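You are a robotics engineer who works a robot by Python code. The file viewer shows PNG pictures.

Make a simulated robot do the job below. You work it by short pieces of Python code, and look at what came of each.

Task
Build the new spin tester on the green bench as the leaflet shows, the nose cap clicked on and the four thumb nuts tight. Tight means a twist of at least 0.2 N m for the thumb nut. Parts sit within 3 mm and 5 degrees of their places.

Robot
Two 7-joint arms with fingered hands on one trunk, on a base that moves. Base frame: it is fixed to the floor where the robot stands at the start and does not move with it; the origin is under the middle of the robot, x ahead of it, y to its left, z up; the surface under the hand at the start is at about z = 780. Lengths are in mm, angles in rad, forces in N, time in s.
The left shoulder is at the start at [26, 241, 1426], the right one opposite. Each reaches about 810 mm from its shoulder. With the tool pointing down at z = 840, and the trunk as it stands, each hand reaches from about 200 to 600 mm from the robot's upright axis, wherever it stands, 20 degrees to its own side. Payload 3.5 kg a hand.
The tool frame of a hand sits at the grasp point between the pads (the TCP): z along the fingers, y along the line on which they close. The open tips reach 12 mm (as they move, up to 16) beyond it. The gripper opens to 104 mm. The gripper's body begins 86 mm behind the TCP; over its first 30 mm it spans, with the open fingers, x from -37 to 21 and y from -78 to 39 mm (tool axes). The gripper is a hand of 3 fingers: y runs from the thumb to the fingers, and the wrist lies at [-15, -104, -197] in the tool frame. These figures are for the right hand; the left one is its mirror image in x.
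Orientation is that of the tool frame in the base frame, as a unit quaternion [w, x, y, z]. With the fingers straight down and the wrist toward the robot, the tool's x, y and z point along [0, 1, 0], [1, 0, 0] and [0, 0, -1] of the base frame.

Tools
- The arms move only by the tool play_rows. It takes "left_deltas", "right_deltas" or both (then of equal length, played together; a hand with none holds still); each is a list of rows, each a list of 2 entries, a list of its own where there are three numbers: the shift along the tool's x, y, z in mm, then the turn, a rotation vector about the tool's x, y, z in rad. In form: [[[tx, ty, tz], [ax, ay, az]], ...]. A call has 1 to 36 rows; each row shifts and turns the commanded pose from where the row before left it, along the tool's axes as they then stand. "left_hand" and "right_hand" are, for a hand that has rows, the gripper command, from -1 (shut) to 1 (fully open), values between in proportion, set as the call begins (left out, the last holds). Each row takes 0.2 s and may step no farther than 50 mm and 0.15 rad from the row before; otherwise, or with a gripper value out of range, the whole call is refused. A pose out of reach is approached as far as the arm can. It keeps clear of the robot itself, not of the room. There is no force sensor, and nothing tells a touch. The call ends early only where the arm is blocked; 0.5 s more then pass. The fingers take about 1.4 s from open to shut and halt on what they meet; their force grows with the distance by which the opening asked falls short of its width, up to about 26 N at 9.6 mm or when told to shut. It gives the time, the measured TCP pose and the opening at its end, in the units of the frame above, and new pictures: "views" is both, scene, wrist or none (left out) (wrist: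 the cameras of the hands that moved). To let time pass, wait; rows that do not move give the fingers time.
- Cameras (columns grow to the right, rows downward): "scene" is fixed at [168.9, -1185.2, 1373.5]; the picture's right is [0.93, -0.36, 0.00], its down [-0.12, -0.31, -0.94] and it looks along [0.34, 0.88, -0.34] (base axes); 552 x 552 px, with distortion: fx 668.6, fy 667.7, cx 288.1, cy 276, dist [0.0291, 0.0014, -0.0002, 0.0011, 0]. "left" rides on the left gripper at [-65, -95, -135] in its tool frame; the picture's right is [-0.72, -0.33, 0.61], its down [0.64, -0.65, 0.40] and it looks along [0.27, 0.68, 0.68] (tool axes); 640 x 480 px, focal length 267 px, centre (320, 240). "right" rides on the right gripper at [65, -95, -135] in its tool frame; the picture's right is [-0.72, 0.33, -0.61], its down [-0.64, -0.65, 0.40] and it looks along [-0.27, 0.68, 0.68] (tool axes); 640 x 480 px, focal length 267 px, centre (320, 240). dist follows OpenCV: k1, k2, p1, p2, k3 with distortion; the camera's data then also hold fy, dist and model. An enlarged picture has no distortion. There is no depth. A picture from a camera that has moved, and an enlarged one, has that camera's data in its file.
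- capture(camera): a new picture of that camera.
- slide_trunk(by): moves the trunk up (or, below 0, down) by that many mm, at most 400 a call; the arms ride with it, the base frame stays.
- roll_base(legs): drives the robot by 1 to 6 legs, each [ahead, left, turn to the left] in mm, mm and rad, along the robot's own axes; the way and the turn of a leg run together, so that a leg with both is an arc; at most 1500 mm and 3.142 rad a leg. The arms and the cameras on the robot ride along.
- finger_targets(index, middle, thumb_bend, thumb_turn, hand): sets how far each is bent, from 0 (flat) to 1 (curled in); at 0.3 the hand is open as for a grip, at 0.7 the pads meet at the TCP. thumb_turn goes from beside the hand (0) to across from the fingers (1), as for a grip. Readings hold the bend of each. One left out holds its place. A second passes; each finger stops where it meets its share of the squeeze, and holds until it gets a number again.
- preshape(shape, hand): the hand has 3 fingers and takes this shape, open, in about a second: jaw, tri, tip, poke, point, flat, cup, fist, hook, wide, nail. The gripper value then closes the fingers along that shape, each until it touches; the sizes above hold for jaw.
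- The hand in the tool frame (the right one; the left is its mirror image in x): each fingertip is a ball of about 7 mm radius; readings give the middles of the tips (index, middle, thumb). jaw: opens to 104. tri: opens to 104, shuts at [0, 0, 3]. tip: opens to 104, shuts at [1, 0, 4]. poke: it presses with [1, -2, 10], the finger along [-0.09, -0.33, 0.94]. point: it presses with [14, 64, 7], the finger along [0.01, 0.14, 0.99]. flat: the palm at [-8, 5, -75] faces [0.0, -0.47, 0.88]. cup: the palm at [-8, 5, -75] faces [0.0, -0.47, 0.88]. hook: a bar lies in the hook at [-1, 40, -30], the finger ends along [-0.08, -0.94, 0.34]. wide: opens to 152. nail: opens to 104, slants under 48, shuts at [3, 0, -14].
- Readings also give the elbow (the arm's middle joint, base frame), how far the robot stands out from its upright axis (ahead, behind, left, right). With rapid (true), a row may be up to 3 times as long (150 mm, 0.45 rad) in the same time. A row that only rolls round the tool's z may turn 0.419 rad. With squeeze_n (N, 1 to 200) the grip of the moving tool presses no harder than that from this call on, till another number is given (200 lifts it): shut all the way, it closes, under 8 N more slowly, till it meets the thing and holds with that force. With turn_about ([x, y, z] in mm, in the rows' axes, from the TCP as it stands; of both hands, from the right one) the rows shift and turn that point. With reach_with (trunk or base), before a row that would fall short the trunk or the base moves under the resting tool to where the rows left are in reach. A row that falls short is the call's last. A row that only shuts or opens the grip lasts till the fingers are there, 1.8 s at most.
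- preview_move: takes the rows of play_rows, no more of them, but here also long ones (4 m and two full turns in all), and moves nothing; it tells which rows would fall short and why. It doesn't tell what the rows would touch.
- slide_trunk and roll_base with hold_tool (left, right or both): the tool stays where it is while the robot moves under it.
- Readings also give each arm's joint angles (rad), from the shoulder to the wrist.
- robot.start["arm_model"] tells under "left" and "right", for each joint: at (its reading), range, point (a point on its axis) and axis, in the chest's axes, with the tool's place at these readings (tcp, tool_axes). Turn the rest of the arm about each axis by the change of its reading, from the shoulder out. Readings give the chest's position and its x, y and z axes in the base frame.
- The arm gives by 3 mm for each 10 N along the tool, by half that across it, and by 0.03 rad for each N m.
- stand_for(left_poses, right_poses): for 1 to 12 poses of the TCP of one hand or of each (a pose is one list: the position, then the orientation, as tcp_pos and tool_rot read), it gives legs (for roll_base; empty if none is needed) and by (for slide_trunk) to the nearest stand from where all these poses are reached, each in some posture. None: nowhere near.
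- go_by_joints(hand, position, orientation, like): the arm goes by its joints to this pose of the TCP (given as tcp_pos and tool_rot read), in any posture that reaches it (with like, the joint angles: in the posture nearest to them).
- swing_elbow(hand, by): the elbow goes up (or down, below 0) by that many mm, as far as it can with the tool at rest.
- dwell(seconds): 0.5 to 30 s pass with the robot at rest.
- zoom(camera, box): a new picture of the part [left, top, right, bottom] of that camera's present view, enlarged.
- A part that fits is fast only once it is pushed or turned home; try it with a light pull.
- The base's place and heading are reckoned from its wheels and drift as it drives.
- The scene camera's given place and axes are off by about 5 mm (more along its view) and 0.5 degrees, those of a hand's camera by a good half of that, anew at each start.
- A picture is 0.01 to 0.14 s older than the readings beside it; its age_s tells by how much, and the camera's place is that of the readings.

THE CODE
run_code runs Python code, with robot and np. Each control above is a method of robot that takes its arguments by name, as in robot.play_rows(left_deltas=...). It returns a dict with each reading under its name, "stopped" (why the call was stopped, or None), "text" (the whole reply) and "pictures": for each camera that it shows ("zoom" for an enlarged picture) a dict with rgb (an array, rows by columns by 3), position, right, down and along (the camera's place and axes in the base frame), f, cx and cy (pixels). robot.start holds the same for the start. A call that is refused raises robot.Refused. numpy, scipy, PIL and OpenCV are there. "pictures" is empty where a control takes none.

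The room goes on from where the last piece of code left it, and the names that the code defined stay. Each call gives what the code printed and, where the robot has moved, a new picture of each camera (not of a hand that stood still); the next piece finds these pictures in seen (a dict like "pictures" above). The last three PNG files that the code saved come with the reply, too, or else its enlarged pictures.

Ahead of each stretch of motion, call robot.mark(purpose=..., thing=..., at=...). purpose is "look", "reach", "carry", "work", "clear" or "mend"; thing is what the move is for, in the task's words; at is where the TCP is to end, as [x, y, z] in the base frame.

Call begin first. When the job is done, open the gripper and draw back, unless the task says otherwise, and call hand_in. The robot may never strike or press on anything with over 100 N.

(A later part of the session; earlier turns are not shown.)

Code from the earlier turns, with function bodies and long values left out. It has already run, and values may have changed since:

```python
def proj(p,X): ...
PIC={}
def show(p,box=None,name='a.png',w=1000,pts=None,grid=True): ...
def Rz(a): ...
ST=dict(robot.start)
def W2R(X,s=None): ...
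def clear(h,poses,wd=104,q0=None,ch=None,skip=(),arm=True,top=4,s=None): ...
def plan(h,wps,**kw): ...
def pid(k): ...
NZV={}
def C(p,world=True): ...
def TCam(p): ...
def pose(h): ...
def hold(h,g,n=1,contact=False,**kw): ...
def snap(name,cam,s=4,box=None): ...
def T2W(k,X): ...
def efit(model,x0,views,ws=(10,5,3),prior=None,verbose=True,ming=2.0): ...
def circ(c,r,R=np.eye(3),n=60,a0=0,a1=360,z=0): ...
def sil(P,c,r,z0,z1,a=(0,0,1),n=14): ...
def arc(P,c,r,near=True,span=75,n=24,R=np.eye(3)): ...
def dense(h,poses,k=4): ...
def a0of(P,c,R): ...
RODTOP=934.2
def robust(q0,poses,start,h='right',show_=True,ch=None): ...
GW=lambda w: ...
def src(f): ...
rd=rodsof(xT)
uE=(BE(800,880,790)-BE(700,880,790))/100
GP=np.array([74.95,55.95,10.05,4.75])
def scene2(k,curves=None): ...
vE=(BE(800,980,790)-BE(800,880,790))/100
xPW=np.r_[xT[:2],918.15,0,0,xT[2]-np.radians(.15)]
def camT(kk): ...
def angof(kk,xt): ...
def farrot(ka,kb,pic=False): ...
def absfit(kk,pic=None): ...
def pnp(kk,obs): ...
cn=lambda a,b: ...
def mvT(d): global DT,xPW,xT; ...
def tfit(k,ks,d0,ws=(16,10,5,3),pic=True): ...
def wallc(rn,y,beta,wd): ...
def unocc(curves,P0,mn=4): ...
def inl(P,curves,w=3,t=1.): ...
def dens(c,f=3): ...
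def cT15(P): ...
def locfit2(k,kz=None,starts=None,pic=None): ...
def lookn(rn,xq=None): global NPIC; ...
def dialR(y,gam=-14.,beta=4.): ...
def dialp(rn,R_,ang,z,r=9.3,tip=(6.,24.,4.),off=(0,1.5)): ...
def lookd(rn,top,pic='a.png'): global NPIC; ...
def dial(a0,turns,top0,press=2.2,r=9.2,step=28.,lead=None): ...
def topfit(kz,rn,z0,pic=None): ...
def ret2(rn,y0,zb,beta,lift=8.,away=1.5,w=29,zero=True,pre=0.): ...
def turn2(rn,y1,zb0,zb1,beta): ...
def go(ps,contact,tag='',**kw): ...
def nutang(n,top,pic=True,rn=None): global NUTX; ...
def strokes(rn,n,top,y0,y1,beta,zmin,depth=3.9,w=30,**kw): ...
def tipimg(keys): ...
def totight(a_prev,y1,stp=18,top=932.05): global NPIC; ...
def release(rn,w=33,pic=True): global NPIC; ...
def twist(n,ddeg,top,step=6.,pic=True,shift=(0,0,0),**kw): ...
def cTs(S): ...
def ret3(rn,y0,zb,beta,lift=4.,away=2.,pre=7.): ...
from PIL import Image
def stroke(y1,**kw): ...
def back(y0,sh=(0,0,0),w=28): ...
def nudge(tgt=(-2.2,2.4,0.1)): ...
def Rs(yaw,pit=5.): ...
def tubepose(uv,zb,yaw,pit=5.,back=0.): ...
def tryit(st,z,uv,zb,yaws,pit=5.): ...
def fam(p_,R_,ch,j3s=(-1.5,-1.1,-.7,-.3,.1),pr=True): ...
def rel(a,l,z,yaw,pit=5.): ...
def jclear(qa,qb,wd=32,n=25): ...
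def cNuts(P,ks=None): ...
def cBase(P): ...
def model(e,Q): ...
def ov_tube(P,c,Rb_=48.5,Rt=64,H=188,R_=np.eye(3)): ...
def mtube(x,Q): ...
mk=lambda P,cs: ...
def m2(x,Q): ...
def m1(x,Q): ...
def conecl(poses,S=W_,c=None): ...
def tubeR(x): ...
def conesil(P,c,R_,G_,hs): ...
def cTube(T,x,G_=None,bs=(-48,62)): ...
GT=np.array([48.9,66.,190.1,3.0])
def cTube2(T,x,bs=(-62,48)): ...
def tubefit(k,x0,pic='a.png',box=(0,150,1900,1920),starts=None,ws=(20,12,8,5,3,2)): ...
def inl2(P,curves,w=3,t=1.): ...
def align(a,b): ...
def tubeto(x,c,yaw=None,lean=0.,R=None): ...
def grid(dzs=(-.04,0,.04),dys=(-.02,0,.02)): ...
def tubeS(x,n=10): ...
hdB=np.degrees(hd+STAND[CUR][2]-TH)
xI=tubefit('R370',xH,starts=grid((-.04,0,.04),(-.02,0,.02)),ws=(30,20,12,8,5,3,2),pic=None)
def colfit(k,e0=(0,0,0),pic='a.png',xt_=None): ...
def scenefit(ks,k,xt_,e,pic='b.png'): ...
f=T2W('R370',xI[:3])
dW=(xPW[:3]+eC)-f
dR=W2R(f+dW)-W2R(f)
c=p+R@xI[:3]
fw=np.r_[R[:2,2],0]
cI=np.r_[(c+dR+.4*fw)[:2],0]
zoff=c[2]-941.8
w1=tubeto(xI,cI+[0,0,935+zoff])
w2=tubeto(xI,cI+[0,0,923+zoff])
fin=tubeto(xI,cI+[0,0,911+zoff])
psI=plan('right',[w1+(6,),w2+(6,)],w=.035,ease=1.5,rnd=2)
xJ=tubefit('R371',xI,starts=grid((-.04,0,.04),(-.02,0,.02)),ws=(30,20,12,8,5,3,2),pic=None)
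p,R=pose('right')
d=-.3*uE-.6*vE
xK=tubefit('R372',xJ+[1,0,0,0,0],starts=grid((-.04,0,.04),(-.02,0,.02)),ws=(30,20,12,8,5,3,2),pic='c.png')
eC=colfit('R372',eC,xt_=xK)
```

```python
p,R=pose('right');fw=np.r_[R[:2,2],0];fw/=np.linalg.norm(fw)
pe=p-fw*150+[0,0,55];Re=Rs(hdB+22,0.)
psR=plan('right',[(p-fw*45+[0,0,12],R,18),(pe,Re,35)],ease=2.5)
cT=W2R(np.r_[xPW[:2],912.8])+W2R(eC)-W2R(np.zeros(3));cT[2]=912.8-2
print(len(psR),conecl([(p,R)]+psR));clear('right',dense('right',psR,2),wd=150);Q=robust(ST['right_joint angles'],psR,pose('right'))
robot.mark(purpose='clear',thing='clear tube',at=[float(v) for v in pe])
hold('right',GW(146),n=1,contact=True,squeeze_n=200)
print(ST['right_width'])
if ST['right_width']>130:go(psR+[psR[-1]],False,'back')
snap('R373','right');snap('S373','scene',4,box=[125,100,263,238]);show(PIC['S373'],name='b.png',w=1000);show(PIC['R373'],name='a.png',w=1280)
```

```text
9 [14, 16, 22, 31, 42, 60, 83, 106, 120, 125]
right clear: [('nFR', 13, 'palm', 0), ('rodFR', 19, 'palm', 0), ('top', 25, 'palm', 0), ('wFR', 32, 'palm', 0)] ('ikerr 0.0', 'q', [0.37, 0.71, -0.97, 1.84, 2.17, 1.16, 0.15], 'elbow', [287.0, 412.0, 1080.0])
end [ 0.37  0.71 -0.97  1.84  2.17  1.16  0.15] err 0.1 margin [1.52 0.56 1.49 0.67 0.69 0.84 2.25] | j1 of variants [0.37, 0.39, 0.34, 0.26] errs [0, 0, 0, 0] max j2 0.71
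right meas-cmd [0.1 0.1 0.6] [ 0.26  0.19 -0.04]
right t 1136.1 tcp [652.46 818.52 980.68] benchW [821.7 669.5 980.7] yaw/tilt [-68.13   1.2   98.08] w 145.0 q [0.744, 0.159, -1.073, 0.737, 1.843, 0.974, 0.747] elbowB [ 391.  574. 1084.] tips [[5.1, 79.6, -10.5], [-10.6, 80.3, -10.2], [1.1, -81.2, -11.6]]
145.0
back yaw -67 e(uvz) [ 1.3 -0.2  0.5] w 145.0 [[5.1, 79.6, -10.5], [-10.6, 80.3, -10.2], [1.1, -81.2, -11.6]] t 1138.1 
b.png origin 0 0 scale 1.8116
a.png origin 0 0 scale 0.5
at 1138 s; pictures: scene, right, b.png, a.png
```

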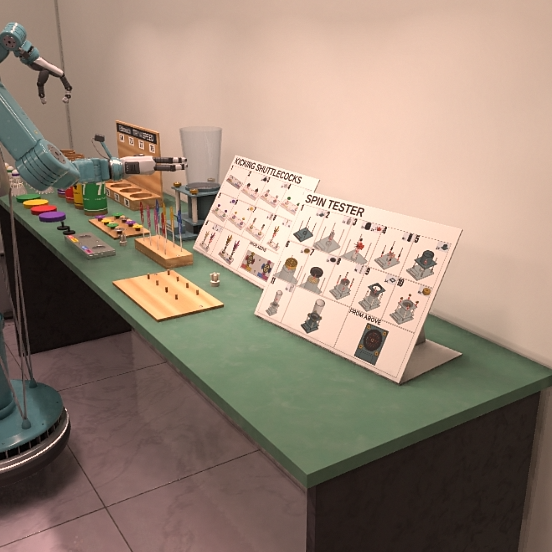

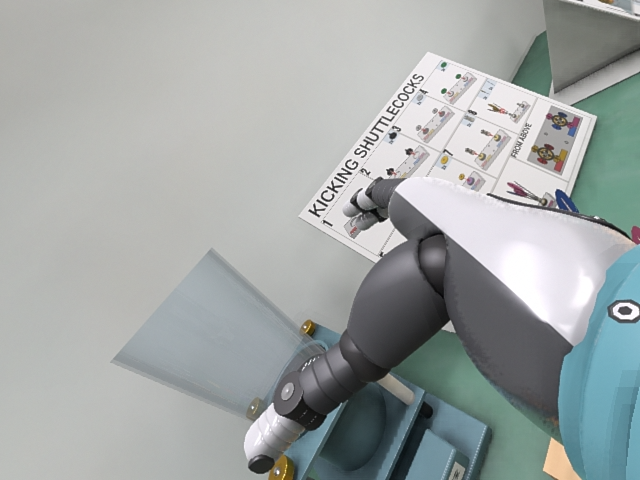

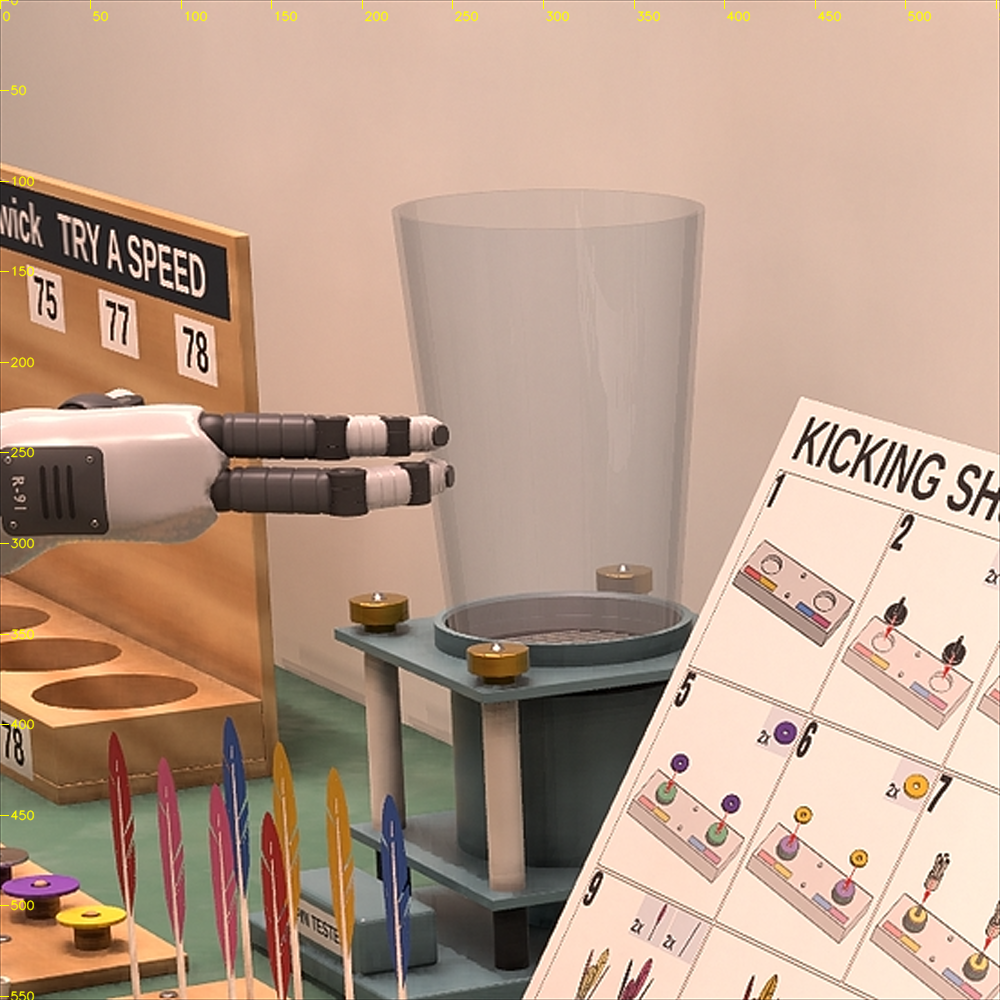

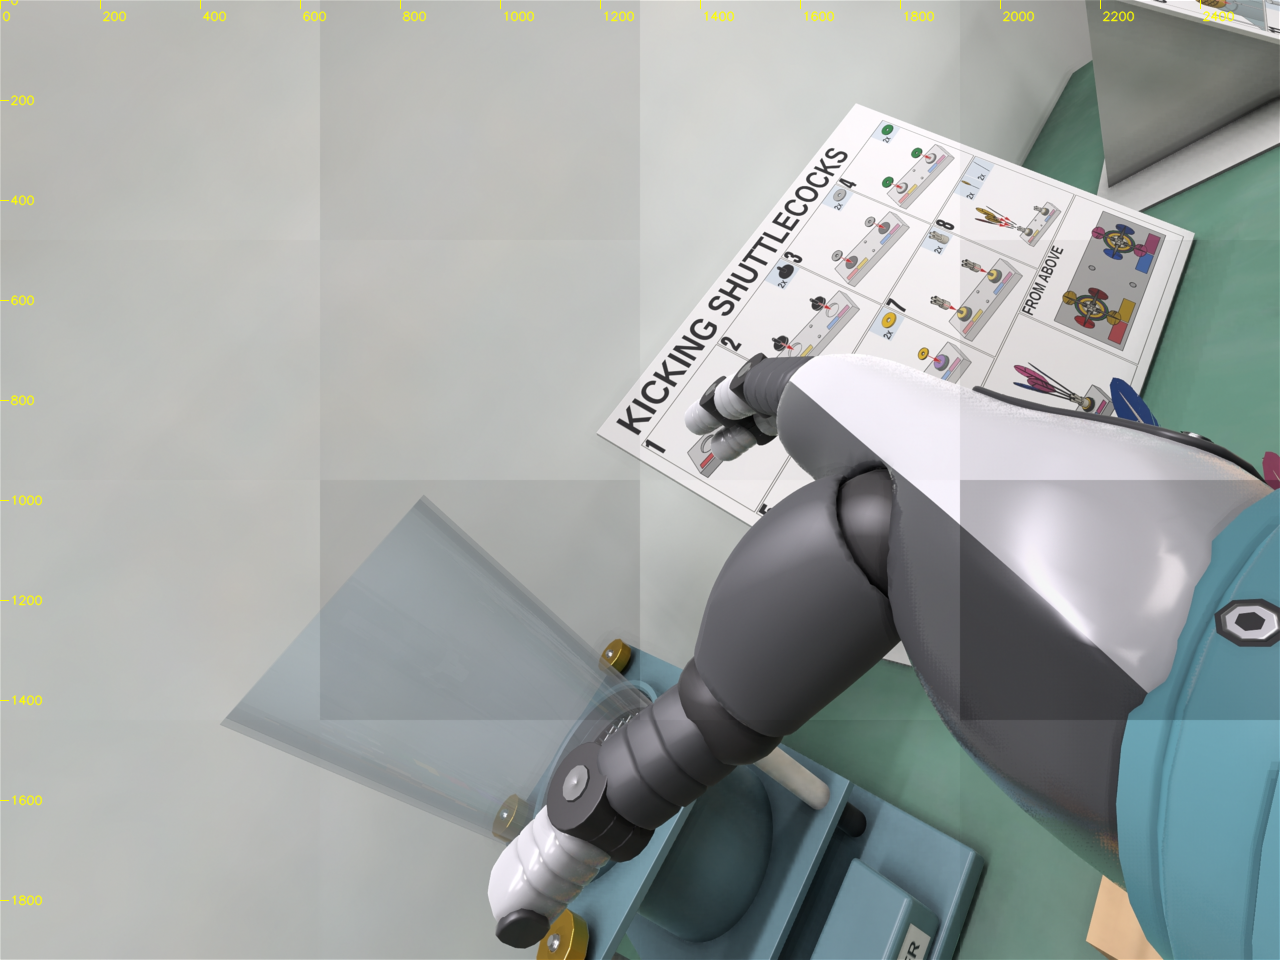

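```python
snap('S374','scene',6,box=[158,112,250,204]);S=scene2('S374');c=xPW[:3];rt=np.r_[S['right'][:2],0];rt/=np.linalg.norm(rt);up=np.array([0,0,1.]);dp=np.cross(up,rt)
cur=[arc(S,c+[0,0,10.05],55.95,True,80,40),arc(S,c,55.95,True,60,30)]+sil(S,c,55.95,2,9,n=5)[1:]
mc=lambda a,Q:[c_+a[0]*rt+a[1]*up for c_ in cur];a=efit(mc,[0,0.],[S],ws=(6,4,2))
def mt(b,Q):
    ax=up+b[2]*rt+b[3]*dp;R_=align(up,ax);f=np.r_[c[:2],912.8]+(a[0]+b[0])*rt+(a[1]+b[1])*up
    return [circ(f+R_[:,2]*GT[2],GT[1],R_,80)]+conesil(S,f,R_,GT,np.linspace(25,60,10))+conesil(S,f,R_,GT,np.linspace(125,185,16))
b=efit(mt,[0,0,0,0.],[S],ws=(8,5,3,2),ming=1.);print('sideways %.2f mm, height off %.2f mm, lean deg'%(b[0],b[1]),np.degrees(b[2:]).round(2))
show(S,name='b.png',w=900,pts=[proj(S,c_) for c_ in mc(a,S)+mt(b,S)])
# wrist picture: top rim and sides against the tester
P=C('R373');k='R373'
def mw(e,Q):
    R_=align(up,up+e[3]*uE+e[4]*vE);f=np.r_[c[:2],912.8]+e[:3]
    return [arc(P,f+R_[:,2]*GT[2],GT[1],True,70,40,R_)]+conesil(P,f,R_,GT,np.linspace(45,185,24))
e=efit(mw,[-1,-2,-1,0,0.],[P],ws=(14,8,5,3,2),ming=1.);print('wrist: off',e[:3].round(1),'lean',np.degrees(e[3:]).round(2))
now=robot.capture(camera='scene')['pictures']['scene']['rgb'];st0=robot.start['pictures']['scene']['rgb']
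Image.fromarray(np.hstack([st0,now])).resize((1656,828),Image.LANCZOS).save('a.png')
```

```text
fit [ 0.78 -0.07] inliers 55 of 75 rms 0.26
fit [0.24 0.07 0.   0.01] inliers 104 of 132 rms 0.35
sideways 0.24 mm, height off 0.07 mm, lean deg [0.   0.33]
b.png origin 0 0 scale 1.6304
fit [-1.43 -1.8   1.18  0.    0.  ] inliers 83 of 88 rms 0.17
wrist: off [-1.4 -1.8  1.2] lean [0.05 0.2 ]
at 1138 s; pictures: b.png, a.png
```

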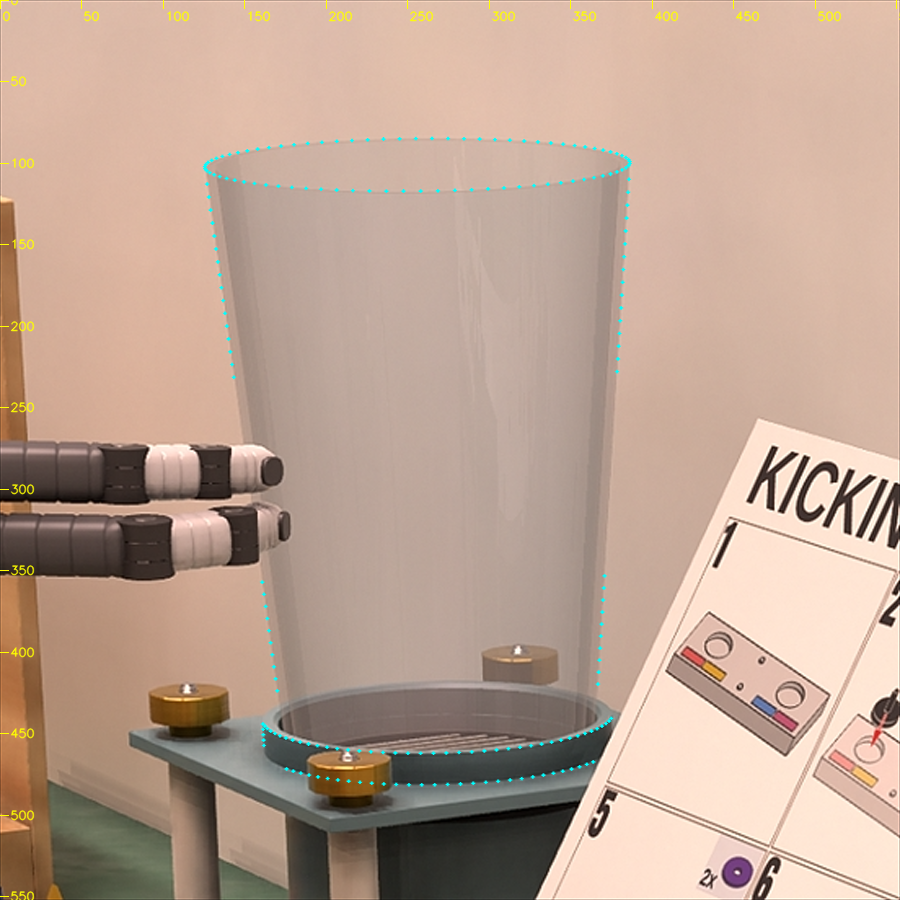

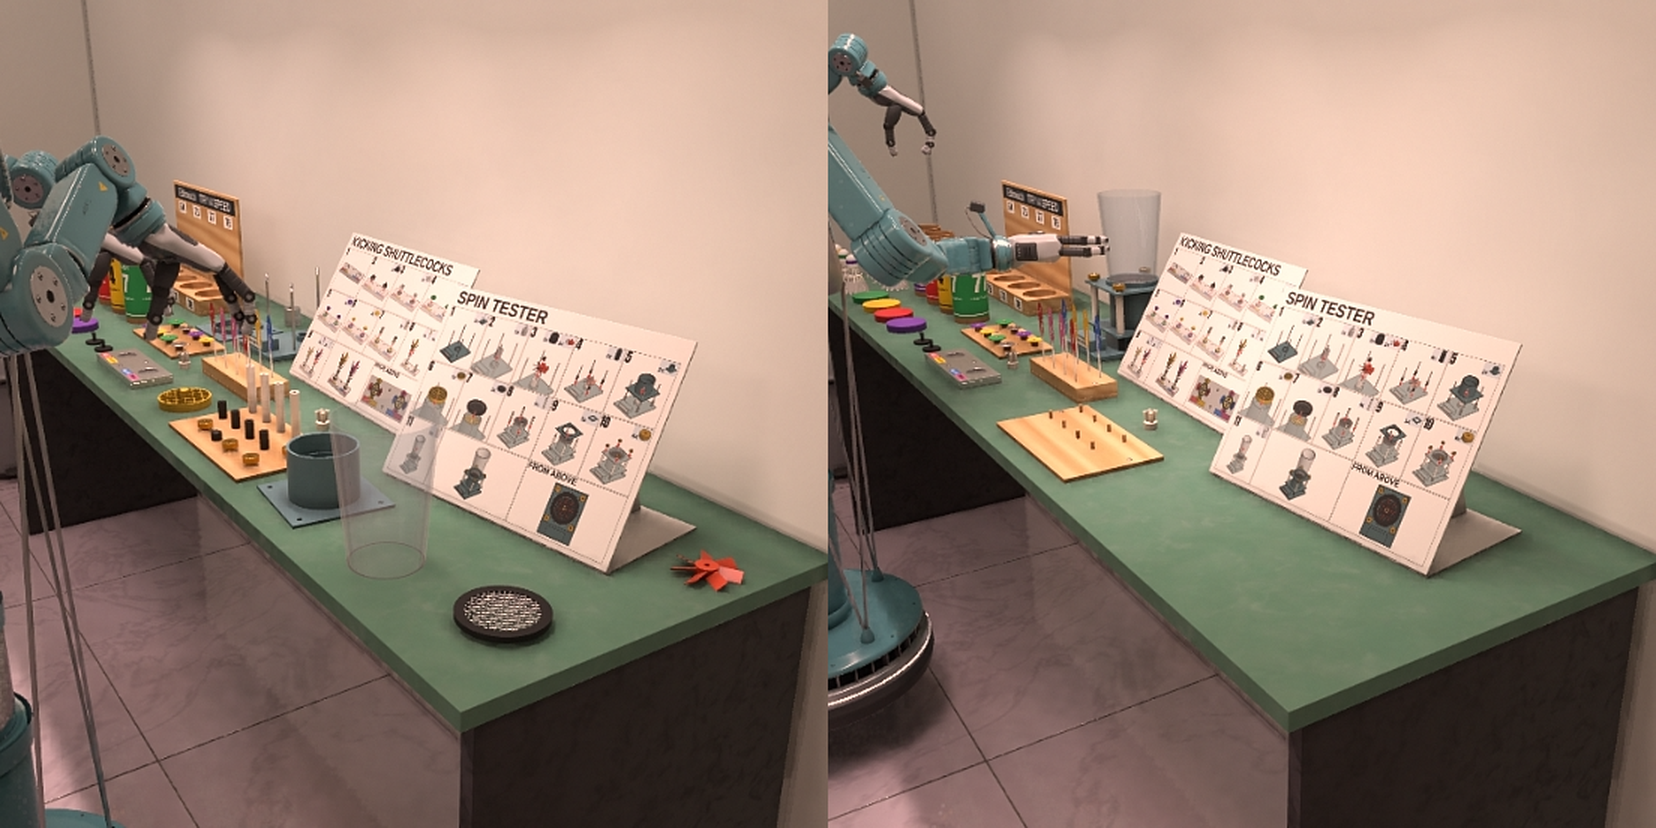

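Request:
hand_in()

```text
Handed in.
```

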